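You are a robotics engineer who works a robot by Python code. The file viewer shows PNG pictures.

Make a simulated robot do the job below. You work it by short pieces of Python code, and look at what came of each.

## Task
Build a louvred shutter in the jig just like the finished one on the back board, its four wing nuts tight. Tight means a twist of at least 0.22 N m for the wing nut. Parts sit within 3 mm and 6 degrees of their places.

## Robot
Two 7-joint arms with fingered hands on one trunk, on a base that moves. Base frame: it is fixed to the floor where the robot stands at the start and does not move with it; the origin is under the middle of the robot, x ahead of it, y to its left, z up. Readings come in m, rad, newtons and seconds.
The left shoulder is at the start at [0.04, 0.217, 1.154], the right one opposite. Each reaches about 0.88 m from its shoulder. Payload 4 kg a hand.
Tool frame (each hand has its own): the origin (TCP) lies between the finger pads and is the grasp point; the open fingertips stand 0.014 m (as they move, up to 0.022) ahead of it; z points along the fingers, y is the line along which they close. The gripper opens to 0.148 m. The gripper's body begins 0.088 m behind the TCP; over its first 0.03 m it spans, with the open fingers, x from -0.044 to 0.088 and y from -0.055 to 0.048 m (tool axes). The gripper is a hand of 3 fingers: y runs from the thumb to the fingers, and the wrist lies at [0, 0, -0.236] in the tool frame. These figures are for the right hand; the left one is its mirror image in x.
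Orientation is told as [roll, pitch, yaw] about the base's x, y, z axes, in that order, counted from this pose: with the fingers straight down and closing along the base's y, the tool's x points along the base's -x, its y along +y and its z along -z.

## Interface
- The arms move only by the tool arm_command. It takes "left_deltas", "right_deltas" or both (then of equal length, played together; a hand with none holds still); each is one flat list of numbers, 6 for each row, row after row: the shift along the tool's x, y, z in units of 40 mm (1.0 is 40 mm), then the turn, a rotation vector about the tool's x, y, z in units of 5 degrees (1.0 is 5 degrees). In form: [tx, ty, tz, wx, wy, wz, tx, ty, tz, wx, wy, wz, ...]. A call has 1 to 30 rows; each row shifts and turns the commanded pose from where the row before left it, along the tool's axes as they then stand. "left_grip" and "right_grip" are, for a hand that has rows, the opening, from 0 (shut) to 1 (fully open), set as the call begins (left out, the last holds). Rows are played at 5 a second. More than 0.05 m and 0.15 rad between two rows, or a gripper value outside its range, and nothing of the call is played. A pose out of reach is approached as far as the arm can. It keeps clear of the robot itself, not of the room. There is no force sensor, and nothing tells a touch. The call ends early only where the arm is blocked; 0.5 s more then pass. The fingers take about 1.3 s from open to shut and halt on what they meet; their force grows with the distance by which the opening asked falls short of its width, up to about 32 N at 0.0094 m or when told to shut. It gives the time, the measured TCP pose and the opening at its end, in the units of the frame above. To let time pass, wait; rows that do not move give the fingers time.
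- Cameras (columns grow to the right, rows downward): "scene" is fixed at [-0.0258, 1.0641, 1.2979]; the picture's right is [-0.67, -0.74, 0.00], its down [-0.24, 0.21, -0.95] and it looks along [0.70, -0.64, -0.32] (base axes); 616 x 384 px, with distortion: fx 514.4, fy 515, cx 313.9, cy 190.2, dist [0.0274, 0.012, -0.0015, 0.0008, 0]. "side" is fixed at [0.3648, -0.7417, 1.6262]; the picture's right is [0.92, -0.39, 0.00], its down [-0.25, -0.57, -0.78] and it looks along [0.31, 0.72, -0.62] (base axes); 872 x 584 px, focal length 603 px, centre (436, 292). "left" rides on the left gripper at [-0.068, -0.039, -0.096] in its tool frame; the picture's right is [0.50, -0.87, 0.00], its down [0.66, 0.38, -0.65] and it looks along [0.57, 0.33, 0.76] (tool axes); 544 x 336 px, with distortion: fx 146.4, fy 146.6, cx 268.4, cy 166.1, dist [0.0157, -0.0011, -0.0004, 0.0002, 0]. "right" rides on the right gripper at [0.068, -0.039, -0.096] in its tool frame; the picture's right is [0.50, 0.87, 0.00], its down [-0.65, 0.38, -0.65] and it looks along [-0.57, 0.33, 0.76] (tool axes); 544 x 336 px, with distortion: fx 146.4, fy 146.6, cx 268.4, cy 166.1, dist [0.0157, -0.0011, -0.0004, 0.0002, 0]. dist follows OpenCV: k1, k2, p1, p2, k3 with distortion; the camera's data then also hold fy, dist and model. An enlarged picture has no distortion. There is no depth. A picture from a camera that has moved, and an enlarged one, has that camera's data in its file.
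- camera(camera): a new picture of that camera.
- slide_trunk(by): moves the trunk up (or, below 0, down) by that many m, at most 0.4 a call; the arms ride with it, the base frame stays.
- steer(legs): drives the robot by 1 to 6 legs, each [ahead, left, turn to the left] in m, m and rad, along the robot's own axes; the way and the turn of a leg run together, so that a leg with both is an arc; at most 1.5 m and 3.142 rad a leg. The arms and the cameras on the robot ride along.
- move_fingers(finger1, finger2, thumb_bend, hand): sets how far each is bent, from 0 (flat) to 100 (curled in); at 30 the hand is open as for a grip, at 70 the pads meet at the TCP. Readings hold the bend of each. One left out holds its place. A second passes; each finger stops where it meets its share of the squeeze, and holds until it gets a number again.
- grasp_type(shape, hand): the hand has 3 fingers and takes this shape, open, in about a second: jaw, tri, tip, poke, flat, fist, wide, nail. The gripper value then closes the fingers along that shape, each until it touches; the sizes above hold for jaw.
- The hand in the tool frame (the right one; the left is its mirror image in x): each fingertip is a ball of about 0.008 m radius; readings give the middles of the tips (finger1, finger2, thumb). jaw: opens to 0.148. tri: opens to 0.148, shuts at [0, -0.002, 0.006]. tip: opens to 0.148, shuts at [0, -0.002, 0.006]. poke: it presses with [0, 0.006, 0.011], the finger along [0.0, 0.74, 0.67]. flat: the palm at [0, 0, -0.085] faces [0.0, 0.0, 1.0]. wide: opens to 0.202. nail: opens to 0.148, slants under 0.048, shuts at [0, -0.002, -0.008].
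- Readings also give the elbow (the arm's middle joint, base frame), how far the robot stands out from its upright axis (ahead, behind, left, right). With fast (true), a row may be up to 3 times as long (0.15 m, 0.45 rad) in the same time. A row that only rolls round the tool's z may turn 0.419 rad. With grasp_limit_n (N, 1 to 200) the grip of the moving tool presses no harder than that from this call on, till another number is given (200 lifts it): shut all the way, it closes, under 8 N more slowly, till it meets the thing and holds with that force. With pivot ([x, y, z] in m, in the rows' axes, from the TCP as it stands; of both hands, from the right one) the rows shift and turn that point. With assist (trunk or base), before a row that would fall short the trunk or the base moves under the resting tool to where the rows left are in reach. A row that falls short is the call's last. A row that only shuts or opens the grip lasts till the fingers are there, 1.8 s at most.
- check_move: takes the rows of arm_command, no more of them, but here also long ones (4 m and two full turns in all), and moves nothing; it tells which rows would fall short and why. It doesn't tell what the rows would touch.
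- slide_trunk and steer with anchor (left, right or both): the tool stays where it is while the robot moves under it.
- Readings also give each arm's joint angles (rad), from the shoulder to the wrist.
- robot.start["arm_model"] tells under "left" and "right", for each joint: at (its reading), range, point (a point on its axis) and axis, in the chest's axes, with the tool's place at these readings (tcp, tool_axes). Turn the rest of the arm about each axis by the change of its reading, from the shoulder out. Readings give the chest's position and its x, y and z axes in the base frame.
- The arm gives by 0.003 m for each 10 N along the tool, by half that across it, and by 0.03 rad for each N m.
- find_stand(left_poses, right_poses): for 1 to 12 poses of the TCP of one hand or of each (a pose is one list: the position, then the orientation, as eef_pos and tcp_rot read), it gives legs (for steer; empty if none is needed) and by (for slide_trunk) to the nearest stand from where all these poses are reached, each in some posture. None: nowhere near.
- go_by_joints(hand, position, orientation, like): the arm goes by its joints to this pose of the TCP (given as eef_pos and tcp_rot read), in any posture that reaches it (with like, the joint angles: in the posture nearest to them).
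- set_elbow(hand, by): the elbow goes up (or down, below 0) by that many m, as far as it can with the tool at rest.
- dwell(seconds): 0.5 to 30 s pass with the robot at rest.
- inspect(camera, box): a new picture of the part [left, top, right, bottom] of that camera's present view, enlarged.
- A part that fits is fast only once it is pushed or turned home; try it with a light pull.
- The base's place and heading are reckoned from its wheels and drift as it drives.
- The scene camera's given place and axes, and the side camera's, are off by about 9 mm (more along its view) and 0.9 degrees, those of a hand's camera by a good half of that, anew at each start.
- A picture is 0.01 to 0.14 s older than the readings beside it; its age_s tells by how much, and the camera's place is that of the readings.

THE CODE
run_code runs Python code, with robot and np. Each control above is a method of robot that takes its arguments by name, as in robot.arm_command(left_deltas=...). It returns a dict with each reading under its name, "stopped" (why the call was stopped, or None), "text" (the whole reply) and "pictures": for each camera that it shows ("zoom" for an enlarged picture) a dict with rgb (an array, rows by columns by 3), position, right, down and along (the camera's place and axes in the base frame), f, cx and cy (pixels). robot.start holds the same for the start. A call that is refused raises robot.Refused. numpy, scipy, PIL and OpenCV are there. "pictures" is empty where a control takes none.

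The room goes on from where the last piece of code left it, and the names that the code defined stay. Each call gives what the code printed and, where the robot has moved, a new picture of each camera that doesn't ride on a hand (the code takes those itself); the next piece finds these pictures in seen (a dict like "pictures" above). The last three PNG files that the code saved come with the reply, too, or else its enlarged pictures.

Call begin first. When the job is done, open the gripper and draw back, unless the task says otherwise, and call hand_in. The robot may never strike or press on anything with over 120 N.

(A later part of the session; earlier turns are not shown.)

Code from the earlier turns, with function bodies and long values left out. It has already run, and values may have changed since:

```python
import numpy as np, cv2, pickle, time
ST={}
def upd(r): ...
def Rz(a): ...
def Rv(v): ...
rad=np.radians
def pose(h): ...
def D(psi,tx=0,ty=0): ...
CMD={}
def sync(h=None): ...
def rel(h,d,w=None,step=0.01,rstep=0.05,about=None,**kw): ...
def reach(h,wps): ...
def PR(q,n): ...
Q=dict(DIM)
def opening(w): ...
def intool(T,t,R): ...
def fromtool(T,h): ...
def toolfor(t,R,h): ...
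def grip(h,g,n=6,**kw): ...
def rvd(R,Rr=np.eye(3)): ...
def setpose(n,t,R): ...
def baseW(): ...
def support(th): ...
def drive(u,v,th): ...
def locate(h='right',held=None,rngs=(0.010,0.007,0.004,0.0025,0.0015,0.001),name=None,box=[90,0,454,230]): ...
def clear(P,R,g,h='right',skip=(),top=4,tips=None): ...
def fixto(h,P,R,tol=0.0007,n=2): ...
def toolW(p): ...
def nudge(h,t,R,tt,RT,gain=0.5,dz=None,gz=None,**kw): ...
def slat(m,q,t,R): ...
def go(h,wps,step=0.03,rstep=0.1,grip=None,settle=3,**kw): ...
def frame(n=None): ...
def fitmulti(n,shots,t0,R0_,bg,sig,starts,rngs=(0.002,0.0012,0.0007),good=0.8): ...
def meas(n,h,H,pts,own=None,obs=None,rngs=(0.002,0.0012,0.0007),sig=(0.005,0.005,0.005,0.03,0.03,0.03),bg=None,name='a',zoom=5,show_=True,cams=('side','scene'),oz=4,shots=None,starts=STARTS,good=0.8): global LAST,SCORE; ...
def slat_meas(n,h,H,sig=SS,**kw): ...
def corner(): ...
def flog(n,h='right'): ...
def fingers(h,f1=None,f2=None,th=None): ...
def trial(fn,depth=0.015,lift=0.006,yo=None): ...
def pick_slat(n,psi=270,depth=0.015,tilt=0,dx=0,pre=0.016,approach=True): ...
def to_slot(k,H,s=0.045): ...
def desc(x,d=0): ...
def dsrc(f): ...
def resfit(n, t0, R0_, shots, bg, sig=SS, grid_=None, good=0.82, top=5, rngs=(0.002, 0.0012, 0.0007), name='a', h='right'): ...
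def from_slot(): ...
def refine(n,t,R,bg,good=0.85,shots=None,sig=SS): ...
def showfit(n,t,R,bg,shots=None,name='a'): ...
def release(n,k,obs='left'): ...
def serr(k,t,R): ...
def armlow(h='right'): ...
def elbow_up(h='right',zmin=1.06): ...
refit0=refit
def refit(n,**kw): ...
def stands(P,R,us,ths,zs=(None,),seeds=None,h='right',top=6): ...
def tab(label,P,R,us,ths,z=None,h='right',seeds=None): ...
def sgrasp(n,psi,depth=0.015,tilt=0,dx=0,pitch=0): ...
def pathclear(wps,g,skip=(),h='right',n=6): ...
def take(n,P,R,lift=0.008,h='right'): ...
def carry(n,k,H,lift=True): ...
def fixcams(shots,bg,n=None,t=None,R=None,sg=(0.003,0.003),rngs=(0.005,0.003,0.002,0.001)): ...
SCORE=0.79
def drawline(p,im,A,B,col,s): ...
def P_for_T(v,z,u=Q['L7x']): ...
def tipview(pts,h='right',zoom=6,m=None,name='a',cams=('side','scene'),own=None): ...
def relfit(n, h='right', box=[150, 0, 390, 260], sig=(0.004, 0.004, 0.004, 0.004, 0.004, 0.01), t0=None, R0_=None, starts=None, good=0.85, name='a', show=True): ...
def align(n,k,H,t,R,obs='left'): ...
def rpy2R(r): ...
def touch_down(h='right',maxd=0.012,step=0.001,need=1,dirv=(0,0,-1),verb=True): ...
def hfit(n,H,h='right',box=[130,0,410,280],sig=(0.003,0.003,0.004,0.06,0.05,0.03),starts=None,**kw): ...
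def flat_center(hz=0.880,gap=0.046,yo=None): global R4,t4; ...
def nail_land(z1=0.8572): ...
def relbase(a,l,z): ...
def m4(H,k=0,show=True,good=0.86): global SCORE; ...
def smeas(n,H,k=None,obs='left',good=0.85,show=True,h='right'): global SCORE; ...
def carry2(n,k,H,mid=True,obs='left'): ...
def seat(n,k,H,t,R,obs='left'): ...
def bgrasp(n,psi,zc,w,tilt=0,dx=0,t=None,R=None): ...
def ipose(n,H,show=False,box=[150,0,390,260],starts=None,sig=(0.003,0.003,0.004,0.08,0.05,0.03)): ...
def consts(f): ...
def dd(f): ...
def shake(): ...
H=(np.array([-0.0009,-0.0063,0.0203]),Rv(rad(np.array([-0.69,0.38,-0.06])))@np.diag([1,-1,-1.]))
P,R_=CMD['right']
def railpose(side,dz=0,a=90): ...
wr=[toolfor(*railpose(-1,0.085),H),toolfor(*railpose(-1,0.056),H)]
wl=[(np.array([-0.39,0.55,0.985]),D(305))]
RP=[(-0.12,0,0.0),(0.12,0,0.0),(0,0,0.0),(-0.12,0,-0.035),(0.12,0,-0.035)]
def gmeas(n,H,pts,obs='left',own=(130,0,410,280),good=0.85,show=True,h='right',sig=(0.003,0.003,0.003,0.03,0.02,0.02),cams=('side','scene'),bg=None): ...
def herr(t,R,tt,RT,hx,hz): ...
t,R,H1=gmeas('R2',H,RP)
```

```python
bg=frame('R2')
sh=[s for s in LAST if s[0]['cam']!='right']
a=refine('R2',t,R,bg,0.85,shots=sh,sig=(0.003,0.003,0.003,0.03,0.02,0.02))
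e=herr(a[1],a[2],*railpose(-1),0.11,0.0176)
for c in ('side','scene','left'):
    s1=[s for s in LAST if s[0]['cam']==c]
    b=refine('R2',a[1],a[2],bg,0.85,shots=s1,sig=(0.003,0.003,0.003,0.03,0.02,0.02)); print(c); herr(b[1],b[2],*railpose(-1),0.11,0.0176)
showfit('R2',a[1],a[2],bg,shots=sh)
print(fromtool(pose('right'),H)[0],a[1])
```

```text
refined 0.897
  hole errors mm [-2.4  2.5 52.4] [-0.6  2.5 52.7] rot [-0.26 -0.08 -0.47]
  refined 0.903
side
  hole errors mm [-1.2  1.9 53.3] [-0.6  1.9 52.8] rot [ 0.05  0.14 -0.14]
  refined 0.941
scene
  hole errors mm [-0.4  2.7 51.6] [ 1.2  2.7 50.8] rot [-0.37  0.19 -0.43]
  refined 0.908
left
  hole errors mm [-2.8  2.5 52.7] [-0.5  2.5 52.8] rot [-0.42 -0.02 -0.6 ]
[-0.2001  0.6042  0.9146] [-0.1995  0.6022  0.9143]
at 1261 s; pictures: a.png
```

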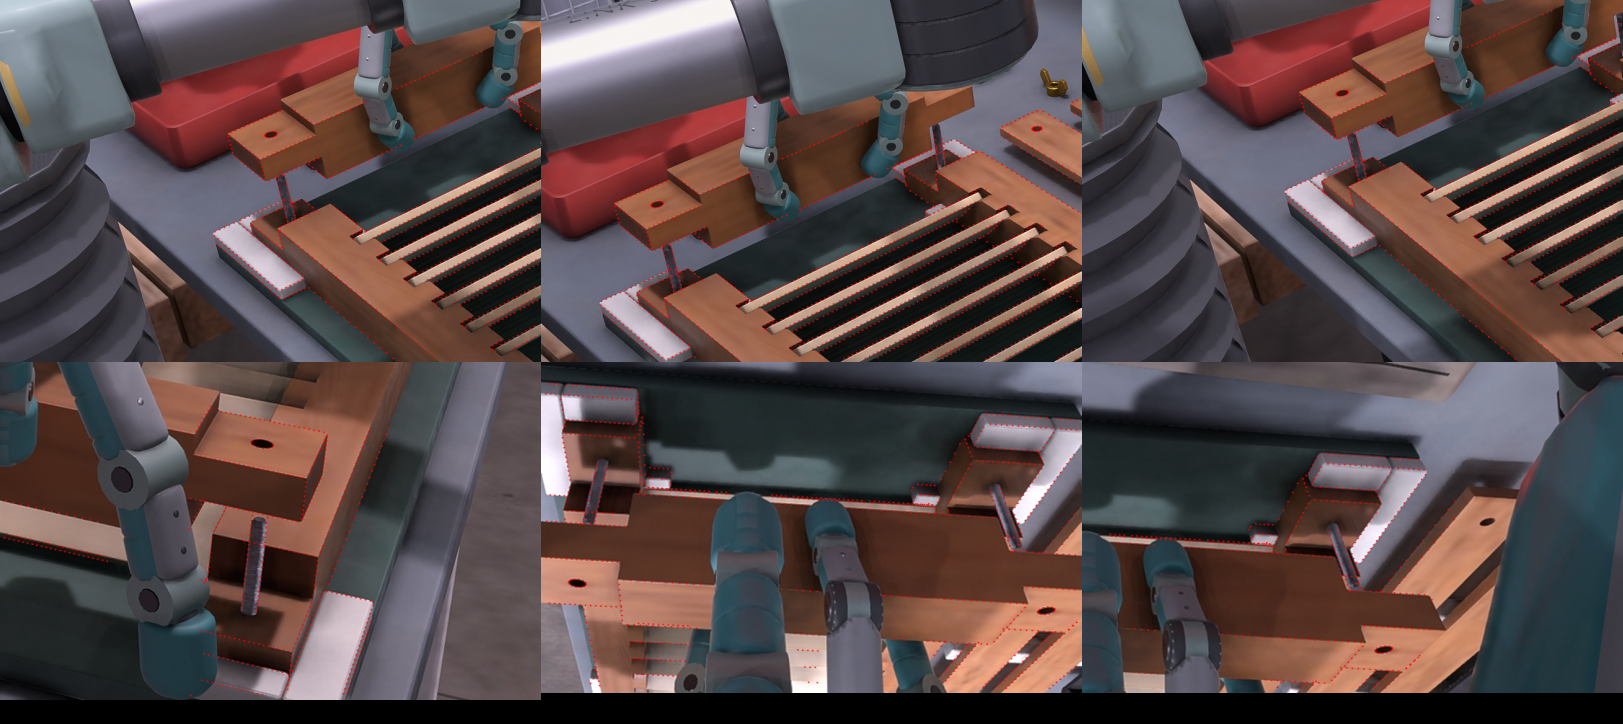

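```python
def xmeas(n,t0,Ra,pts,obs='left',good=0.85,show=False,sig=(0.003,0.003,0.003,0.03,0.02,0.02),cams=('side','scene'),bg=None,zoom=5):
    bg=bg or frame(n)
    t,R=meas(n,None,(t0,Ra),pts,own=None,obs=obs,bg=bg,show_=False,rngs=(0.003,0.0015,0.0007),good=good,starts=[(0,0,0,0,0,0)],sig=sig,cams=cams,zoom=zoom)
    if obs: fixcams(LAST,bg,n,t,R)
    a=refine(n,t,R,bg,good,sig=sig)
    if a[0]<good:
        b=refine(n,t0,Ra,bg,good,sig=sig)
        if b[0]>a[0]: a=b
    globals()['SCORE']=a[0]
    if show: showfit(n,a[1],a[2],bg)
    return a[1],a[2]
def mv(h,t,R,tt,RT,gain=0.8,dz=None,**kw):
    T0=pose(h); Hm=intool(T0,t,R)
    nudge(h,t,R,tt,RT,gain=gain,dz=dz,**kw)
    return fromtool(pose(h),Hm)
t,R=a[1],a[2]
for i in range(4):
    tt,RT=railpose(-1,0.047)
    t,R=mv('right',t,R,tt,RT,gain=0.85)
    t,R=xmeas('R2',t,R,RP)
    e=herr(t,R,*railpose(-1),0.11,0.0176)
    if np.abs(e[:,:2]).max()<0.0006: break
showfit('R2',t,R,frame('R2'))
```

```text
score [np.float64(0.9)]
    left bg score 0.80 -> 0.80 [ 0.8 -0.6  0.2  0.2  0.8 -1.2]
  refined 0.894
  hole errors mm [ 0.  -0.1 47.1] [-0.2 -0.1 47.2] rot [-0.3  -0.02  0.05]
at 1262 s; pictures: scene, side, a.png
```

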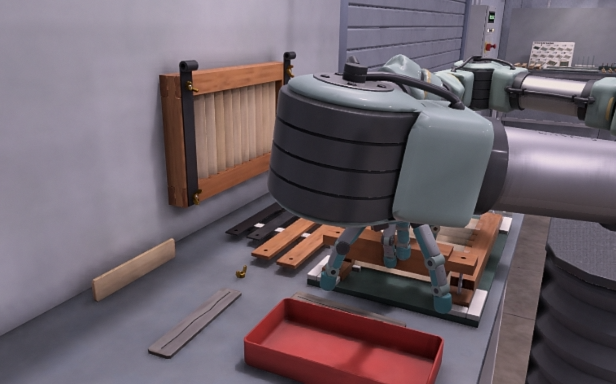

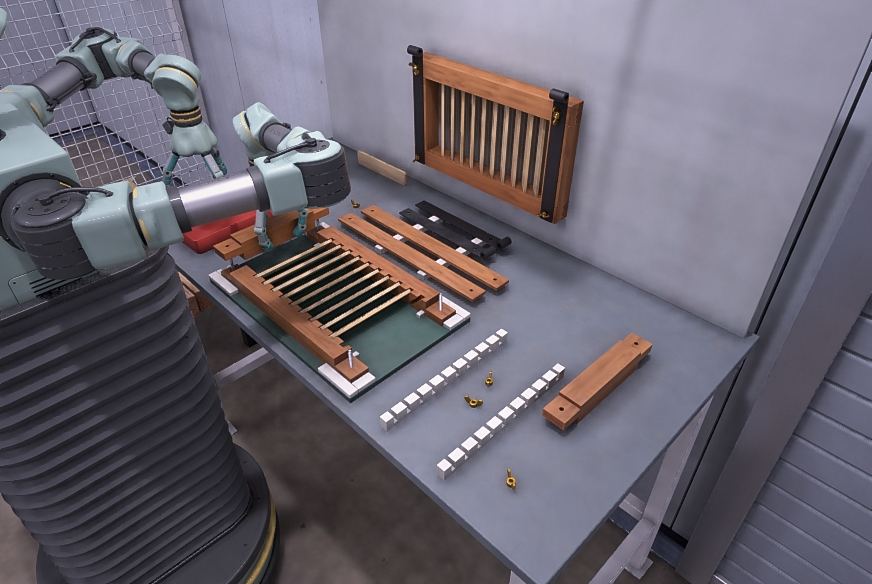

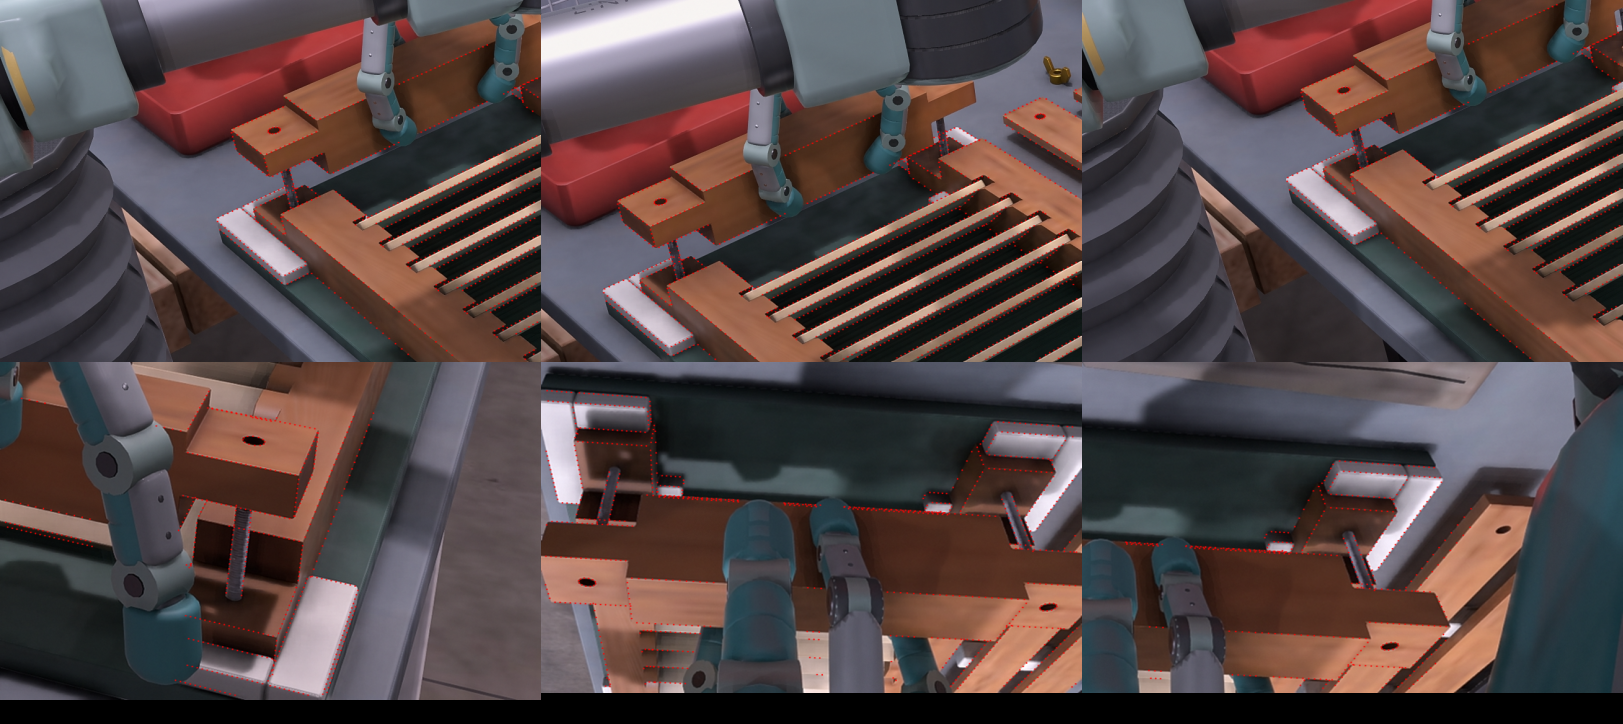

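```python
def lower(n,t,R,target,hx,hz,dzs,pts,h='right',obs='left',lag=0.002,**kw):
    for dz in dzs:
        tt,RT=target(dz)
        tp,Rp=mv(h,t,R,tt,RT,gain=0.5,dz=tt[2]-t[2],step=0.002)
        t,R=xmeas(n,tp,Rp,pts,obs=obs,**kw)
        e=herr(t,R,*target(0),hx,hz)
        print('  dz',dz,'score',round(SCORE,2),'pred z %.1f'%((tp[2]-target(0)[0][2])*1000),ST[h+'_fingertips'])
        if e[:,2].max()-dz>lag or SCORE<0.7 or abs(e[0,2]-e[1,2])>0.003:
            print('STOP'); break
    showfit(n,t,R,frame(n))
    return t,R
t,R=lower('R2',t,R,lambda dz:railpose(-1,dz),0.11,0.0176,[0.039,0.030,0.021,0.013],RP)
```

```text
score [np.float64(0.89)]
    left bg score 0.83 -> 0.83 [ 0.8 -0.7  0.1  0.1  1.  -0.9]
  refined 0.893
  hole errors mm [-0.5  0.7 40.4] [-0.6  0.7 40.4] rot [-0.29 -0.01  0.04]
  dz 0.039 score 0.89 pred z 40.7 [[0.0355, 0.0215, 0.0046], [-0.0351, 0.0212, 0.0056], [-0.0001, -0.0329, 0.0073]]
  score [np.float64(0.88)]
    left bg score 0.82 -> 0.82 [ 0.7 -0.6  0.  -0.3  0.8 -0.6]
  refined 0.876
  hole errors mm [ 0.3  0.  29.8] [ 0.2  0.  28.6] rot [0.13 0.31 0.04]
  dz 0.03 score 0.88 pred z 30.8 [[0.0355, 0.0215, 0.0046], [-0.0351, 0.0212, 0.0056], [-0.0001, -0.0329, 0.0073]]
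  score [np.float64(0.87)]
    left bg score 0.86 -> 0.87 [ 0.8 -0.9  0.2  0.3  1.5 -0.5]
  refined 0.873
  hole errors mm [-0.4 -0.3 21.3] [-0.4 -0.3 21.6] rot [ 0.36 -0.07  0.01]
  dz 0.021 score 0.87 pred z 20.3 [[0.0355, 0.0215, 0.0046], [-0.0351, 0.0212, 0.0056], [-0.0001, -0.0329, 0.0073]]
  score [np.float64(0.87)]
    left bg score 0.85 -> 0.86 [ 0.8 -0.9  0.2  0.2  1.3 -0.4]
  refined 0.869
  hole errors mm [-0.2  0.1 13.8] [-0.4  0.1 11.6] rot [0.24 0.57 0.07]
  dz 0.013 score 0.87 pred z 12.8 [[0.0347, 0.021, 0.006], [-0.0351, 0.0212, 0.0056], [-0.0001, -0.0329, 0.0073]]
at 1269 s; pictures: scene, side, a.png
```

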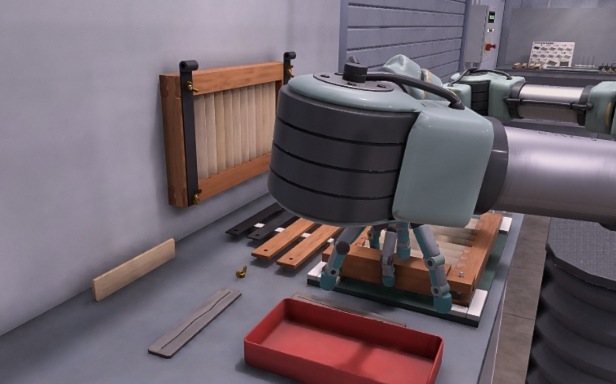

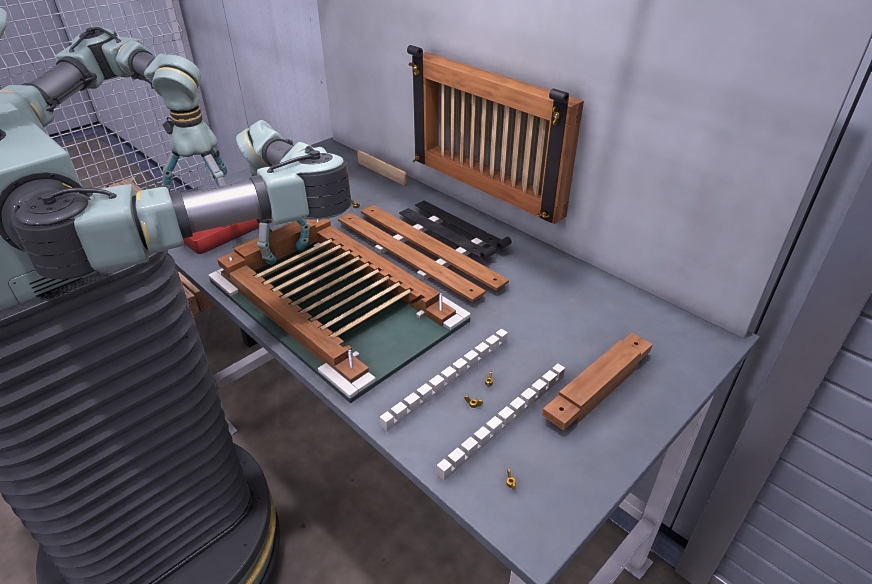

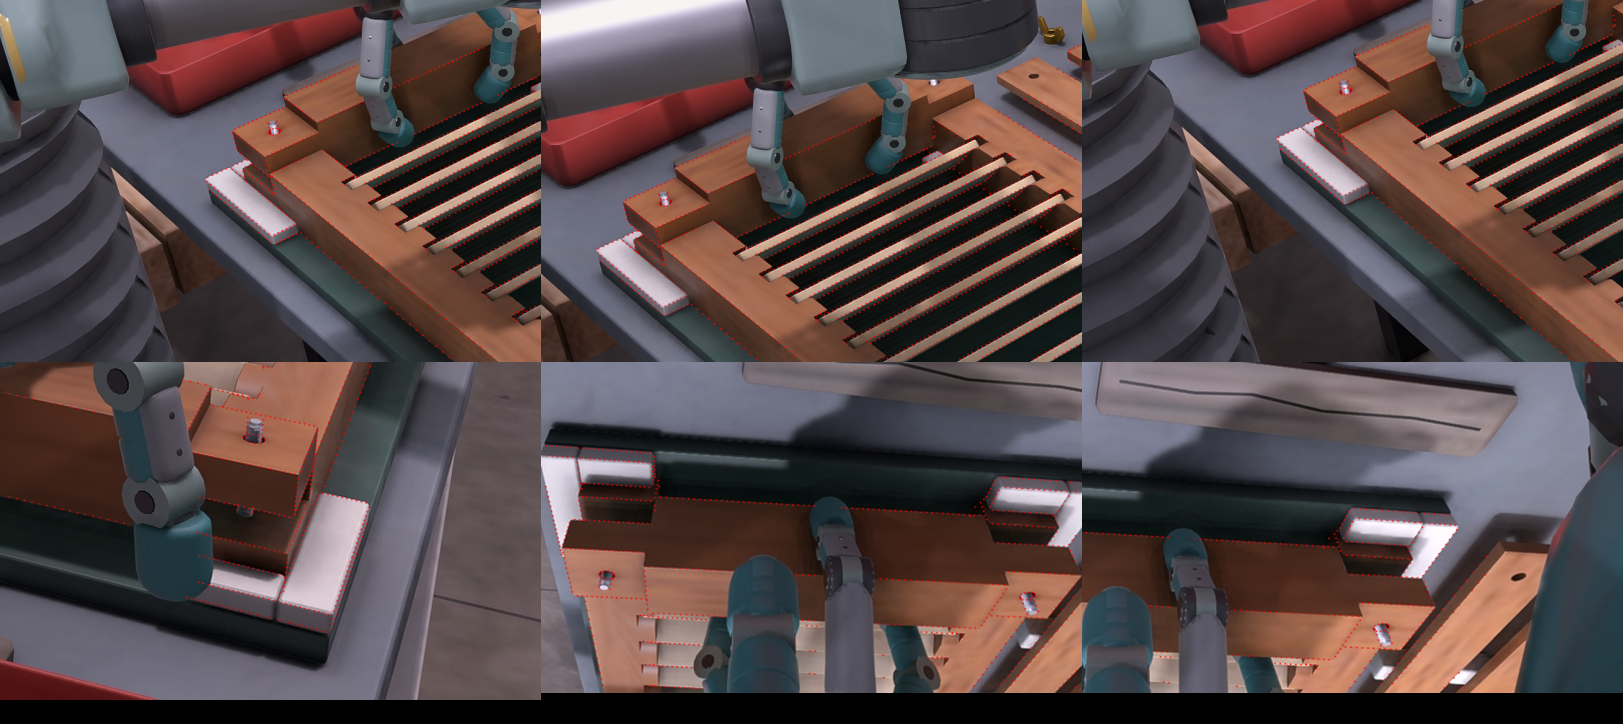

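```python
t,R=lower('R2',t,R,lambda dz:railpose(-1,dz),0.11,0.0176,[0.007,0.002],RP)
e=herr(t,R,*railpose(-1),0.11,0.0176)
if e[:,2].max()<0.005:
    fingers('right',None,None,49)
    fingers('right',51,51,None)
    rel('right',(0,0,0.07),step=0.01)
    t,R=xmeas('R2',*railpose(-1),RP,show=True)
    e=herr(t,R,*railpose(-1),0.11,0.0176)
```

```text
score [np.float64(0.88)]
    left bg score 0.85 -> 0.85 [ 0.9 -0.9  0.2  0.4  1.5 -0.5]
  refined 0.876
  hole errors mm [-0.1  0.3  8.1] [-0.   0.3  6.4] rot [ 0.2   0.45 -0.01]
  dz 0.007 score 0.88 pred z 6.6 [[0.0347, 0.021, 0.006], [-0.0351, 0.0212, 0.0056], [-0.0001, -0.0329, 0.0073]]
  score [np.float64(0.86)]
    left bg score 0.85 -> 0.85 [ 1.  -1.1  0.1  0.8  1.5 -0. ]
  refined 0.861
  hole errors mm [-0.2 -0.2  2.8] [-0.  -0.2  1. ] rot [ 0.29  0.47 -0.04]
  dz 0.002 score 0.86 pred z 2.7 [[0.0347, 0.021, 0.006], [-0.0351, 0.0212, 0.0056], [-0.0001, -0.0329, 0.0073]]
  hole errors mm [-0.2 -0.2  2.8] [-0.  -0.2  1. ] rot [ 0.29  0.47 -0.04]
fingers [54.0, 54.0, 50.0] [[31.3, 19.0, 4.8], [-33.1, 18.6, 7.1], [0.7, -47.7, 7.1]]
fingers [51.0, 51.0, 49.0] [[37.5, 22.3, 4.7], [-38.1, 22.1, 5.7], [0.2, -47.3, 5.6]]
  score [np.float64(0.88)]
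    left bg score 0.82 -> 0.82 [ 1.1 -0.9 -0.1  0.6  1.2 -0.1]
  refined 0.886
  hole errors mm [-1.3 -0.3 -0.1] [-1.4 -0.3 -0.2] rot [0.02 0.02 0.01]
at 1277 s; pictures: scene, side, a.png
```

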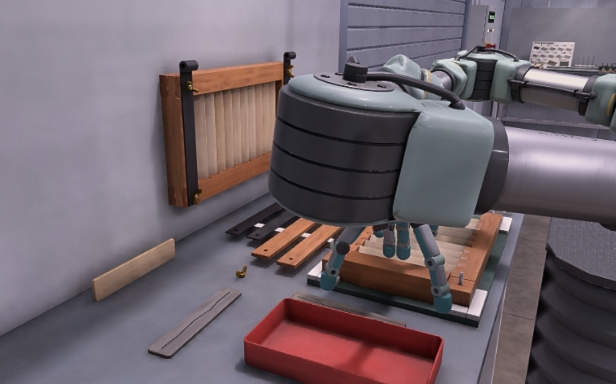

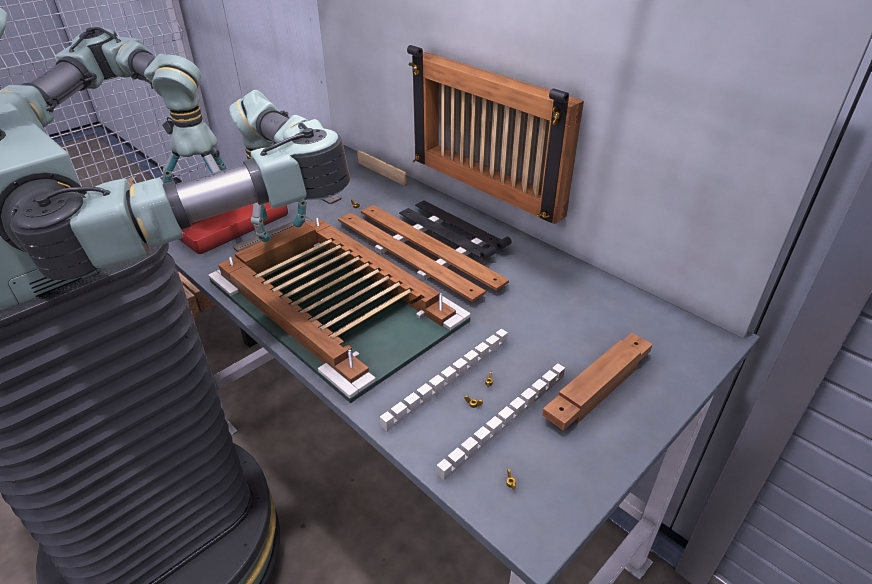

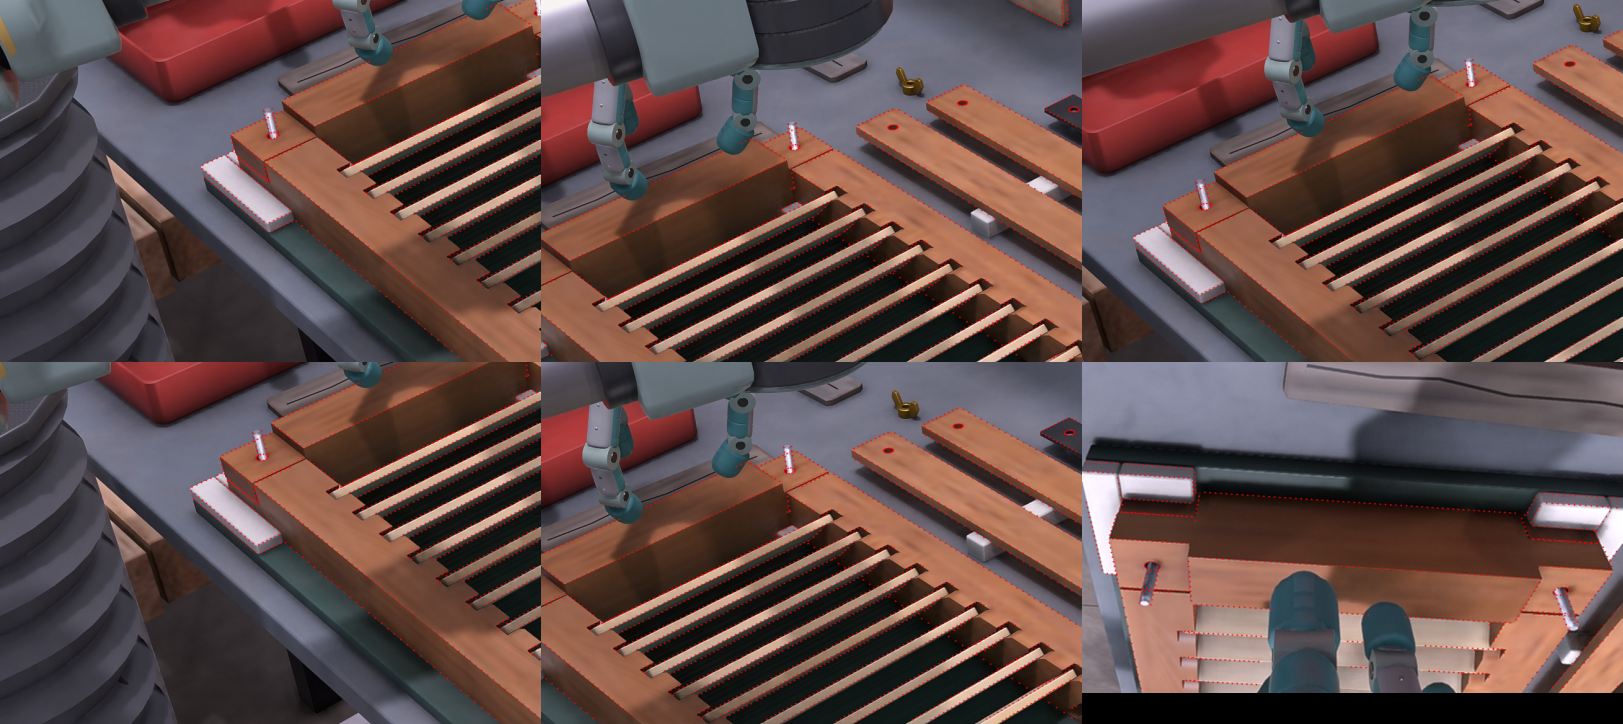

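```python
setpose('R2',t,R)
def travel(psi_r=247,a=0.32,l=-0.48,z=1.0,left=True):
    sync()
    th=baseW()[2]
    if left:
        wl=[(np.array([*CMD['left'][0][:2],1.03]),CMD['left'][1]),(relbase(0.33,0.38,1.03),D(345+th))]
        go('left',wl)
    P,R_=CMD['right']
    go('right',[(np.array([P[0],P[1],max(z,P[2])]),R_),(relbase(a,l,z),D(psi_r+th))])
    print(ST['right_elbow'],ST['right_joint angles'])
grip('right',opening(0.016),n=4)
travel()
drive(-0.29,0.41-support(55),55)
_=locate('right')
Ps,Rs=sgrasp('L10',270,0.016,20)
print(clear(Ps,Rs,opening(0.016)))
for tl in (15,18,23):
    P_,R_=sgrasp('L10',270,0.016,tl); print(tl,clear(P_,R_,opening(0.016)),clear(P_+np.array([0,0,0.035]),R_,opening(0.016)))
```

```text
grip 0.0268 [[0.0175, 0.0103, 0.0059], [-0.0185, 0.0101, 0.0057], [-0.0004, -0.0211, 0.0058]] [-2.   2.7 -3.6] [-6.   3.2 -2.7]
[0.3151, -0.2169, 1.1837] [1.749, 1.587, -1.531, 2.065, -2.241, 2.189, 0.12]
base [-0.291  0.174 55.061] None []
locate n 1167 med 0.20 shift [-0.96 -1.61  0.19] base [-0.2916  0.172  55.246 ]
[('L10', 2.7), ('wall', 6.1), ('bench', 9.6), ('model', 40.4)]
15 [('wall', 1.0), ('L10', 3.1), ('bench', 10.8), ('model', 40.5)] [('wall', 1.0), ('L10', 11.0), ('model', 40.5), ('modelnuts', 42.9)]
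18 [('L10', 2.9), ('wall', 4.0), ('bench', 10.1), ('model', 40.4)] [('wall', 4.0), ('L10', 10.3), ('model', 40.4), ('modelnuts', 42.4)]
23 [('L10', 2.4), ('wall', 8.6), ('bench', 8.9), ('model', 40.4)] [('wall', 8.6), ('L10', 9.1), ('model', 40.4), ('modelnuts', 42.4)]
at 1292 s; pictures: scene, side, 3324_zoom.png, 3325_zoom.png, 3326_zoom.png
```

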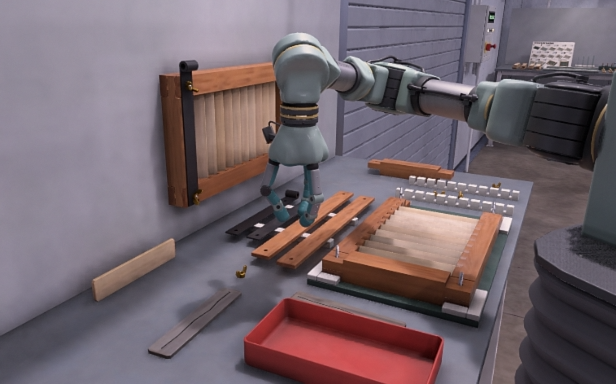

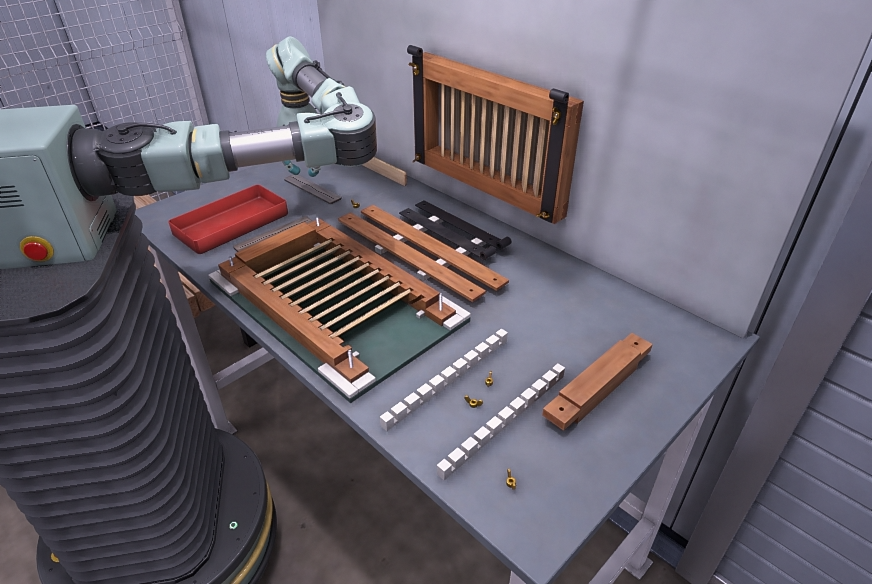

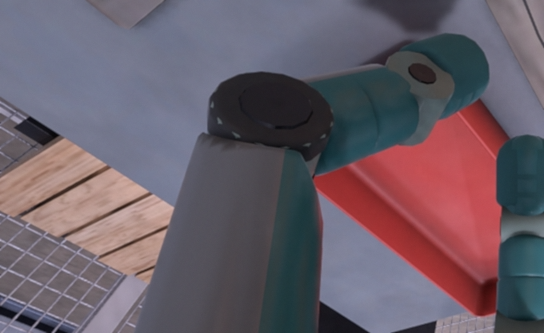

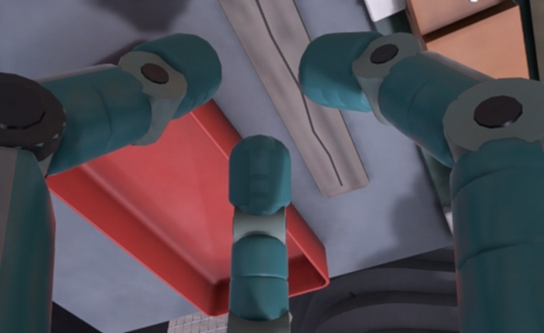

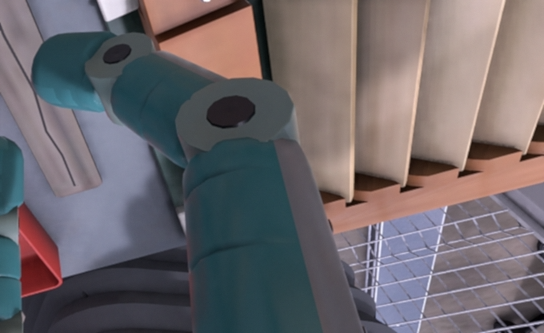

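```python
Ps,Rs=sgrasp('L10',270,0.016,22)
wps=[(Ps+np.array([0,-0.10,0.08]),Rs),(Ps+np.array([0,-0.015,0.04]),Rs)]
print(reach('right',wps),pathclear(wps,opening(0.016)))
go('right',wps,step=0.02)
fixto('right',Ps+np.array([0,-0.015,0.04]),Rs,n=1)
print(ST['right_elbow'],ST['right_joint angles'])
dd(refit0); dd(take); dd(carry2)
refit('L10')
print(PR(Q,'L10'))
```

```text
(True, 'every row is in reach') [('L10', 22.8), ('wall', 23.1), ('model', 41.5), ('modelnuts', 42.4)]
fixto [-1.   0.3 -1.6] [ 1.  -3.  -0.8]
[0.6149, 0.4169, 1.1629] [1.461, 1.182, -1.536, 1.148, -2.334, 1.501, 0.55]
refit meas n None PR Q n () LP h, own (0.005, 0.004, 0.0003, 0.002, 0.002, 0.05) (0.004, 0.002, 0.001) False ((0, 0, 0, 0, 0, 0), (0, 0.003, 0, 0, 0, 0), (0, -0.003, 0, 0, 0, 0), (0.005, 0, 0, 0, 0, 0), (-0.005, 0, 0, 0, 0, 0)) 0.75 ('own', 'sig', 'rngs', 'show_', 'starts', 'good') kw () =>t, R; setpose n, t R () Q 'z0' Q n 'z' + =>; 0 Q n 'rx' + =>; Q n 'ry' + =>; print n, t rvd R () ()
take fixto h, P np array|self (0, 0, 0.035) () + R 1 ('n',) () rel h np array|self (0, 0, -0.035) () 0.007 ('step',) () fixto h, P R 1 0.001 ('n', 'tol') () grip h opening 0.0045 () 10 200 ('n', 'grasp_limit_n') () PR Q n () =>t, Rs; R None None 0 Rs None None 0 @ 0 bool(<) Rs Rz np pi () @ =>Rs; intool pose h () t, Rs () =>H; n ALL ALL remove|self n () rel h np array|self 0 0 lift () 0.003 ('step',) () np array|self H 0 0 -0.003 0.033 () HT 1 =>Hg; slat_meas n, h Hg (0.003, 0.0015, 0.0007) 0.75 ('rngs', 'good') ()
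carry2 Rot from_matrix|self H 1 HN 1 T @ () as_rotvec|self () =>w; -0.035 w 0 =>; np array|self H 0 0 -0.003 np clip|self H 0 2 0.029 0.038 () () Rv w np array|self (1, 0.6, 0.5) () * () HN 1 @ =>Hc; toolfor slotpose k 0.054 () Hc () () =>P, R; mid np array|self (-0.15, 0.72, 0.99) () D 300 () =>wps; wps np array|self P 0 0.02 - 0.62 0.995 () D 355 0 15 () P np array|self (0.015, 0, 0.025) () + R P, R += =>wps; print reach 'right' wps toolfor slotpose k -0.021 () Hc () () + () clear toolfor slotpose k -0.02 () Hc () () opening 0.015 () () () () go 'right' wps 0.018 0.07 4 ('step', 'rstep', 'settle') () elbow_up () print ST 'right_joint angles' ST 'right_elbow' ST 'right_fingertips' () smeas n, Hc k, obs 0.82 ('obs', 'good') ()
  score [np.float64(0.92)]
L10 [-0.3597  1.0358  0.8496] [-0.11  0.19  0.44]
(array([-0.3597,  1.0358,  0.8495]), array([[ 1.    , -0.0076,  0.    ],
       [ 0.0076,  1.    ,  0.    ],
       [ 0.    ,  0.    ,  1.    ]]))
at 1297 s; pictures: scene, side, 3335_zoom.png, 3336_zoom.png, 3337_zoom.png
```

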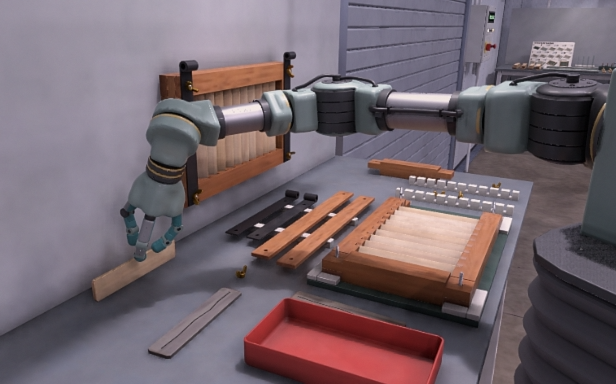

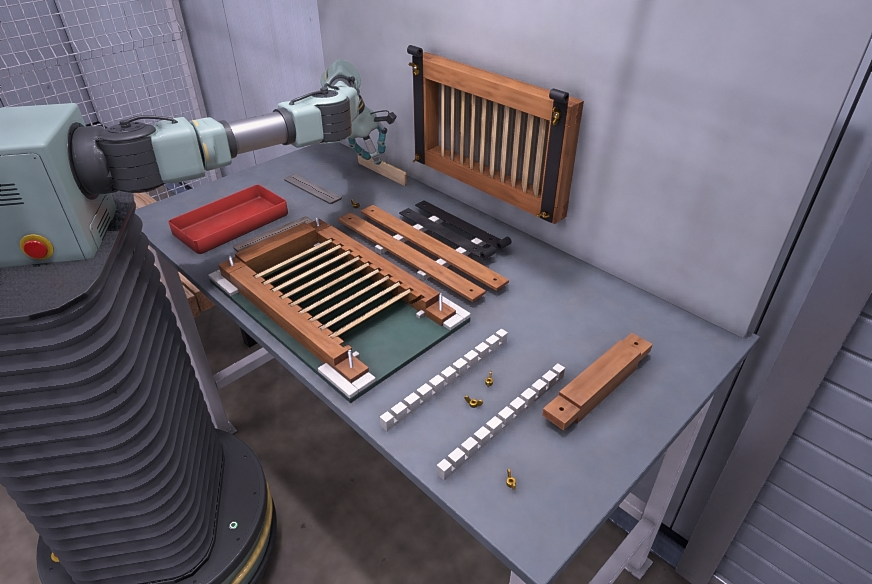

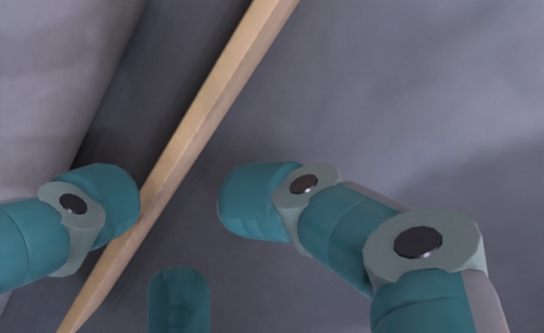

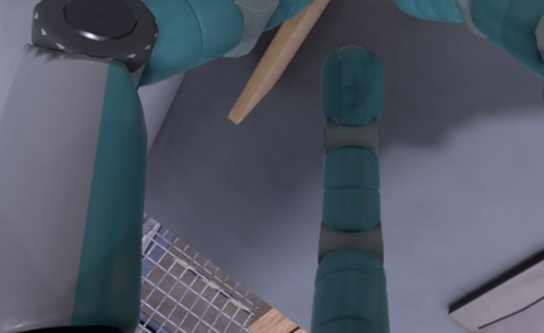

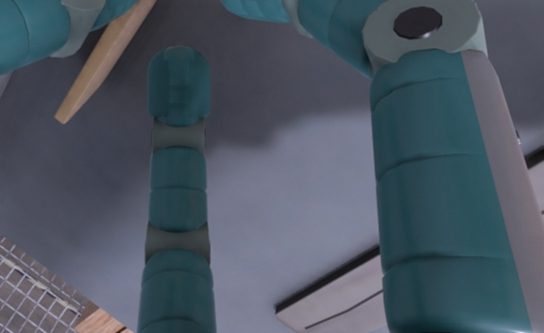

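```python
Ps,Rs=sgrasp('L10',270,0.016,22)
go('right',[(Ps+np.array([0,0,0.036]),Rs)],step=0.006)
fixto('right',Ps+np.array([0,0,0.035]),Rs,n=1)
t_,R_,T_=relfit('L10',show=False,sig=(0.004,0.004,0.001,0.004,0.004,0.01))
d=t_-PR(Q,'L10')[0]; print(d)
if abs(d[1])<0.003:
    Ps=Ps+np.array([0,d[1]*0.7,0])
    t,R,H=take('L10',Ps,Rs)
    print(t,rvd(R),SCORE)
```

```text
fixto [1.3 1.6 0. ] [ 1.  -5.   0.2]
  relfit [0.89] [ 0.3 -0.5 -1. ] [-0.02  0.09 -0.03]
[ 0.0003 -0.0005 -0.001 ]
fixto [-1.1  0.7  0.5] [-0.1  5.   1.2]
fixto [ 0.5 -0.7  0.2] [-0.1  5.   1.2]
grip 0.0115 [[0.0076, 0.0068, 0.0025], [-0.0052, 0.0055, 0.004], [0.0004, -0.013, 0.0052]] [-2.5  0.5 -0.2] [-3.9 -1.  -2.6]
  score [np.float64(0.75), np.float64(0.74), np.float64(0.73), np.float64(0.72), np.float64(0.71)]
  in hand [ 1.7 -3.  31.5] [-1.1   0.36  0.51] [[0.0101, 0.0069, 0.0052], [-0.0081, 0.0069, 0.0045], [0.0, -0.0147, 0.006]]
[-0.3581  1.0457  0.8581] [20.94 -0.57 -0.17] 0.7494715361259884
at 1308 s; pictures: scene, side, a.png
```

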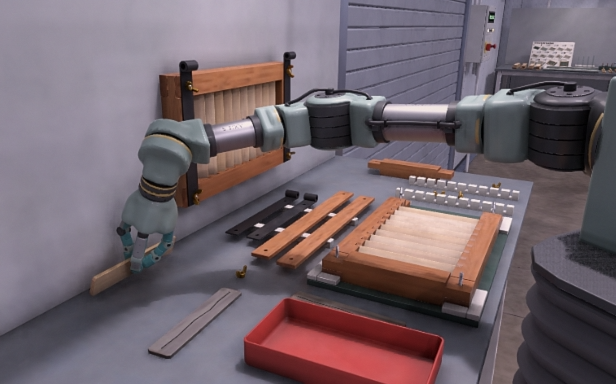

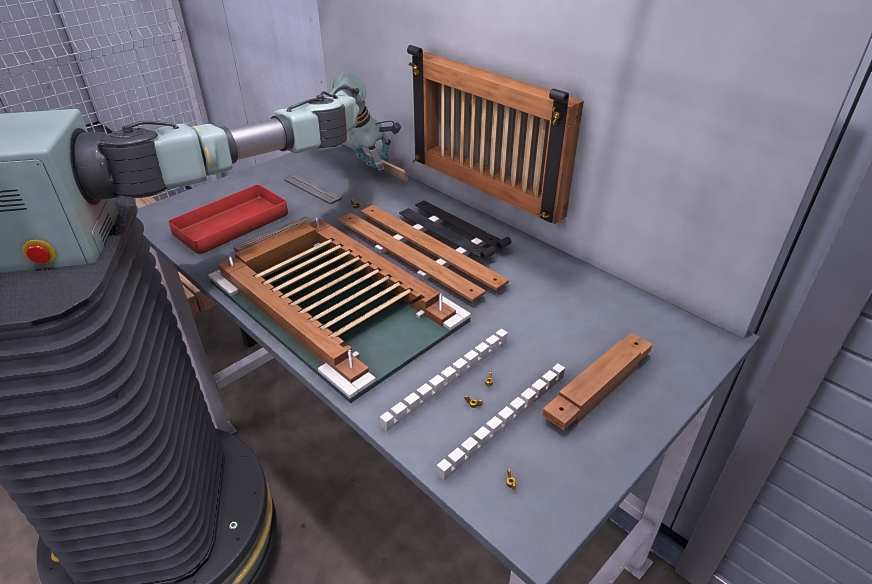

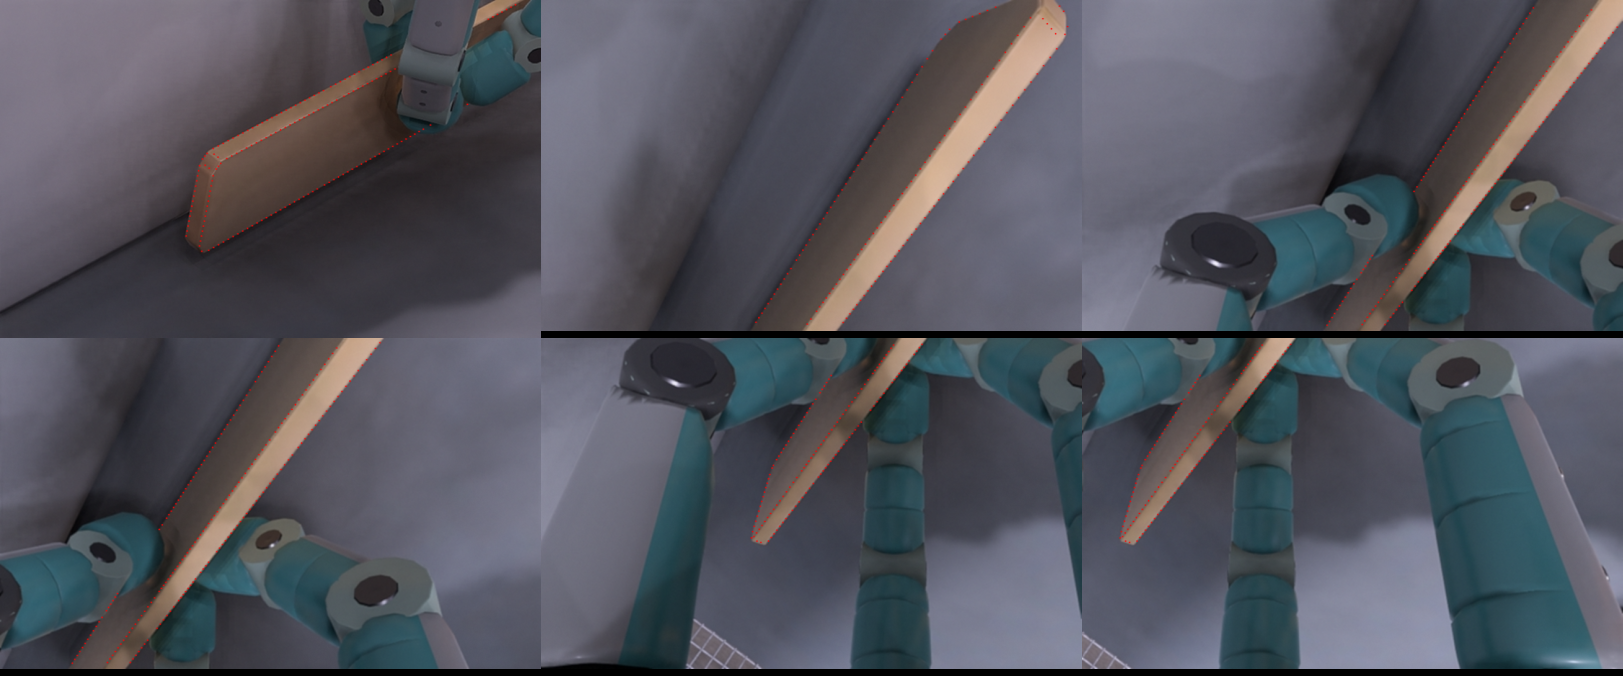

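```python
P,R_=CMD['right']
go('right',[(P+np.array([0,-0.025,0.03]),R_)],step=0.008,settle=0)
go('right',[(np.array([-0.34,0.90,0.97]),D(275)),(relbase(0.36,-0.42,0.99),D(320))],step=0.016,rstep=0.07)
H=ipose('L10',H,starts=[(0,0,0,0,0,0),(0,0,-0.002,0,0,0),(0,0,0,0,0.03,0),(0,0,0,0,-0.03,0)])
drive(-0.03,0.16,15)
_=locate('right',held=('L10','right',H))
print(pose('right'),pose('left'))
```

```text
relfit [0.84, 0.84, 0.82, 0.78] [ 0.8  0.  -6.7] [-3.84  3.27 -1.9 ]
   H [ 3.4 -1.4 37.8] [-0.92 -4.76  2.33] t None [[0.0101, 0.0067, 0.0052], [-0.0086, 0.0076, 0.0051], [0.0, -0.0147, 0.006]]
base [-0.027  0.162 15.139] None []
locate n 1302 med 0.10 shift [-2.   -1.11  0.17] base [-0.0294  0.1604 15.311 ]
(array([0.2803, 0.6188, 0.9921]), array([[ 0.9848,  0.1735, -0.0025],
       [ 0.1735, -0.9848,  0.0026],
       [-0.002 , -0.003 , -1.    ]])) (array([-0.4818,  0.3782,  1.0319]), array([[-0.0058,  1.    , -0.003 ],
       [ 1.    ,  0.0058,  0.005 ],
       [ 0.005 , -0.003 , -1.    ]]))
at 1319 s; pictures: scene, side, 3381_zoom.png, 3382_zoom.png, 3383_zoom.png
```

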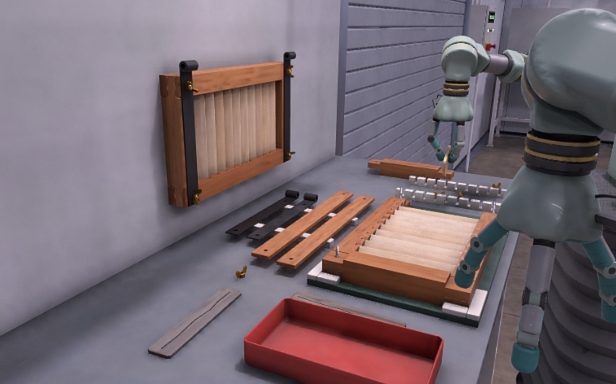

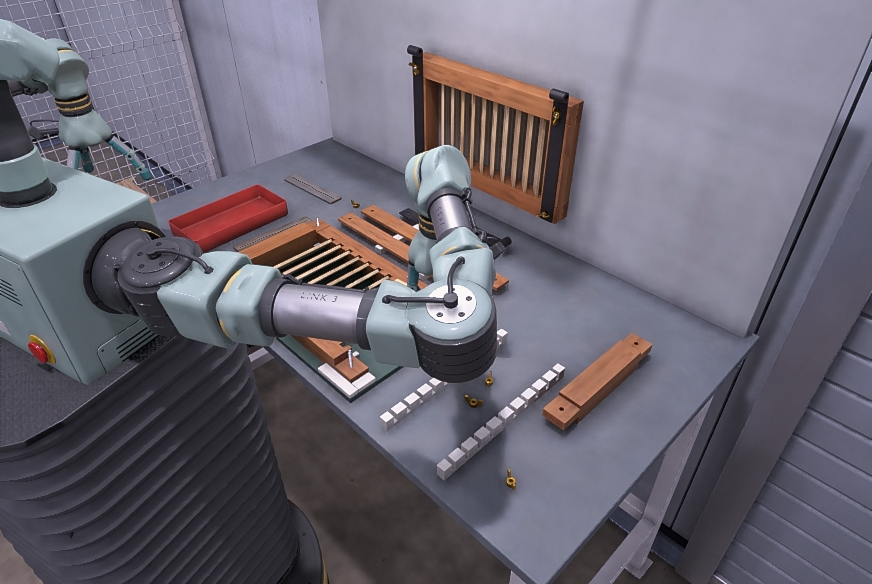

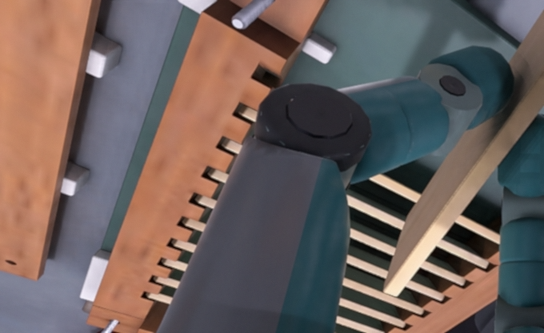

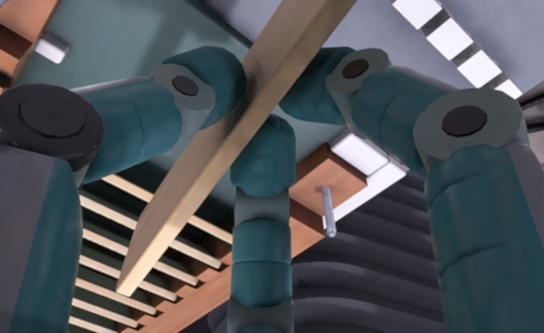

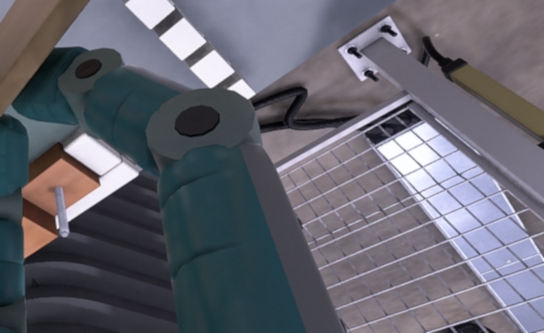

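```python
H2=ipose('L10',H,show=True,starts=[(0,0,0,0,0,0),(0,0,-0.002,0,0,0),(0,0,0.002,0,0,0),(0,0,0,0,0.03,0),(0,0,0,0,-0.03,0),(0,0.001,0,0.05,0,0),(0,-0.001,0,-0.05,0,0)])
print(ST['right_bend'],ST['right_opening'])
```

```text
relfit [0.95] [-1.1  1.4  3.2] [-0.82 -2.65  0.87]
   H [ 1.  -2.3 34.6] [-2.21 -2.27  1.49] t None [[0.0101, 0.0067, 0.0052], [-0.0086, 0.0076, 0.0051], [0.0008, -0.0135, 0.0064]]
[67.0, 68.0, 67.0] 0.0108
at 1319 s; pictures: a.png
```

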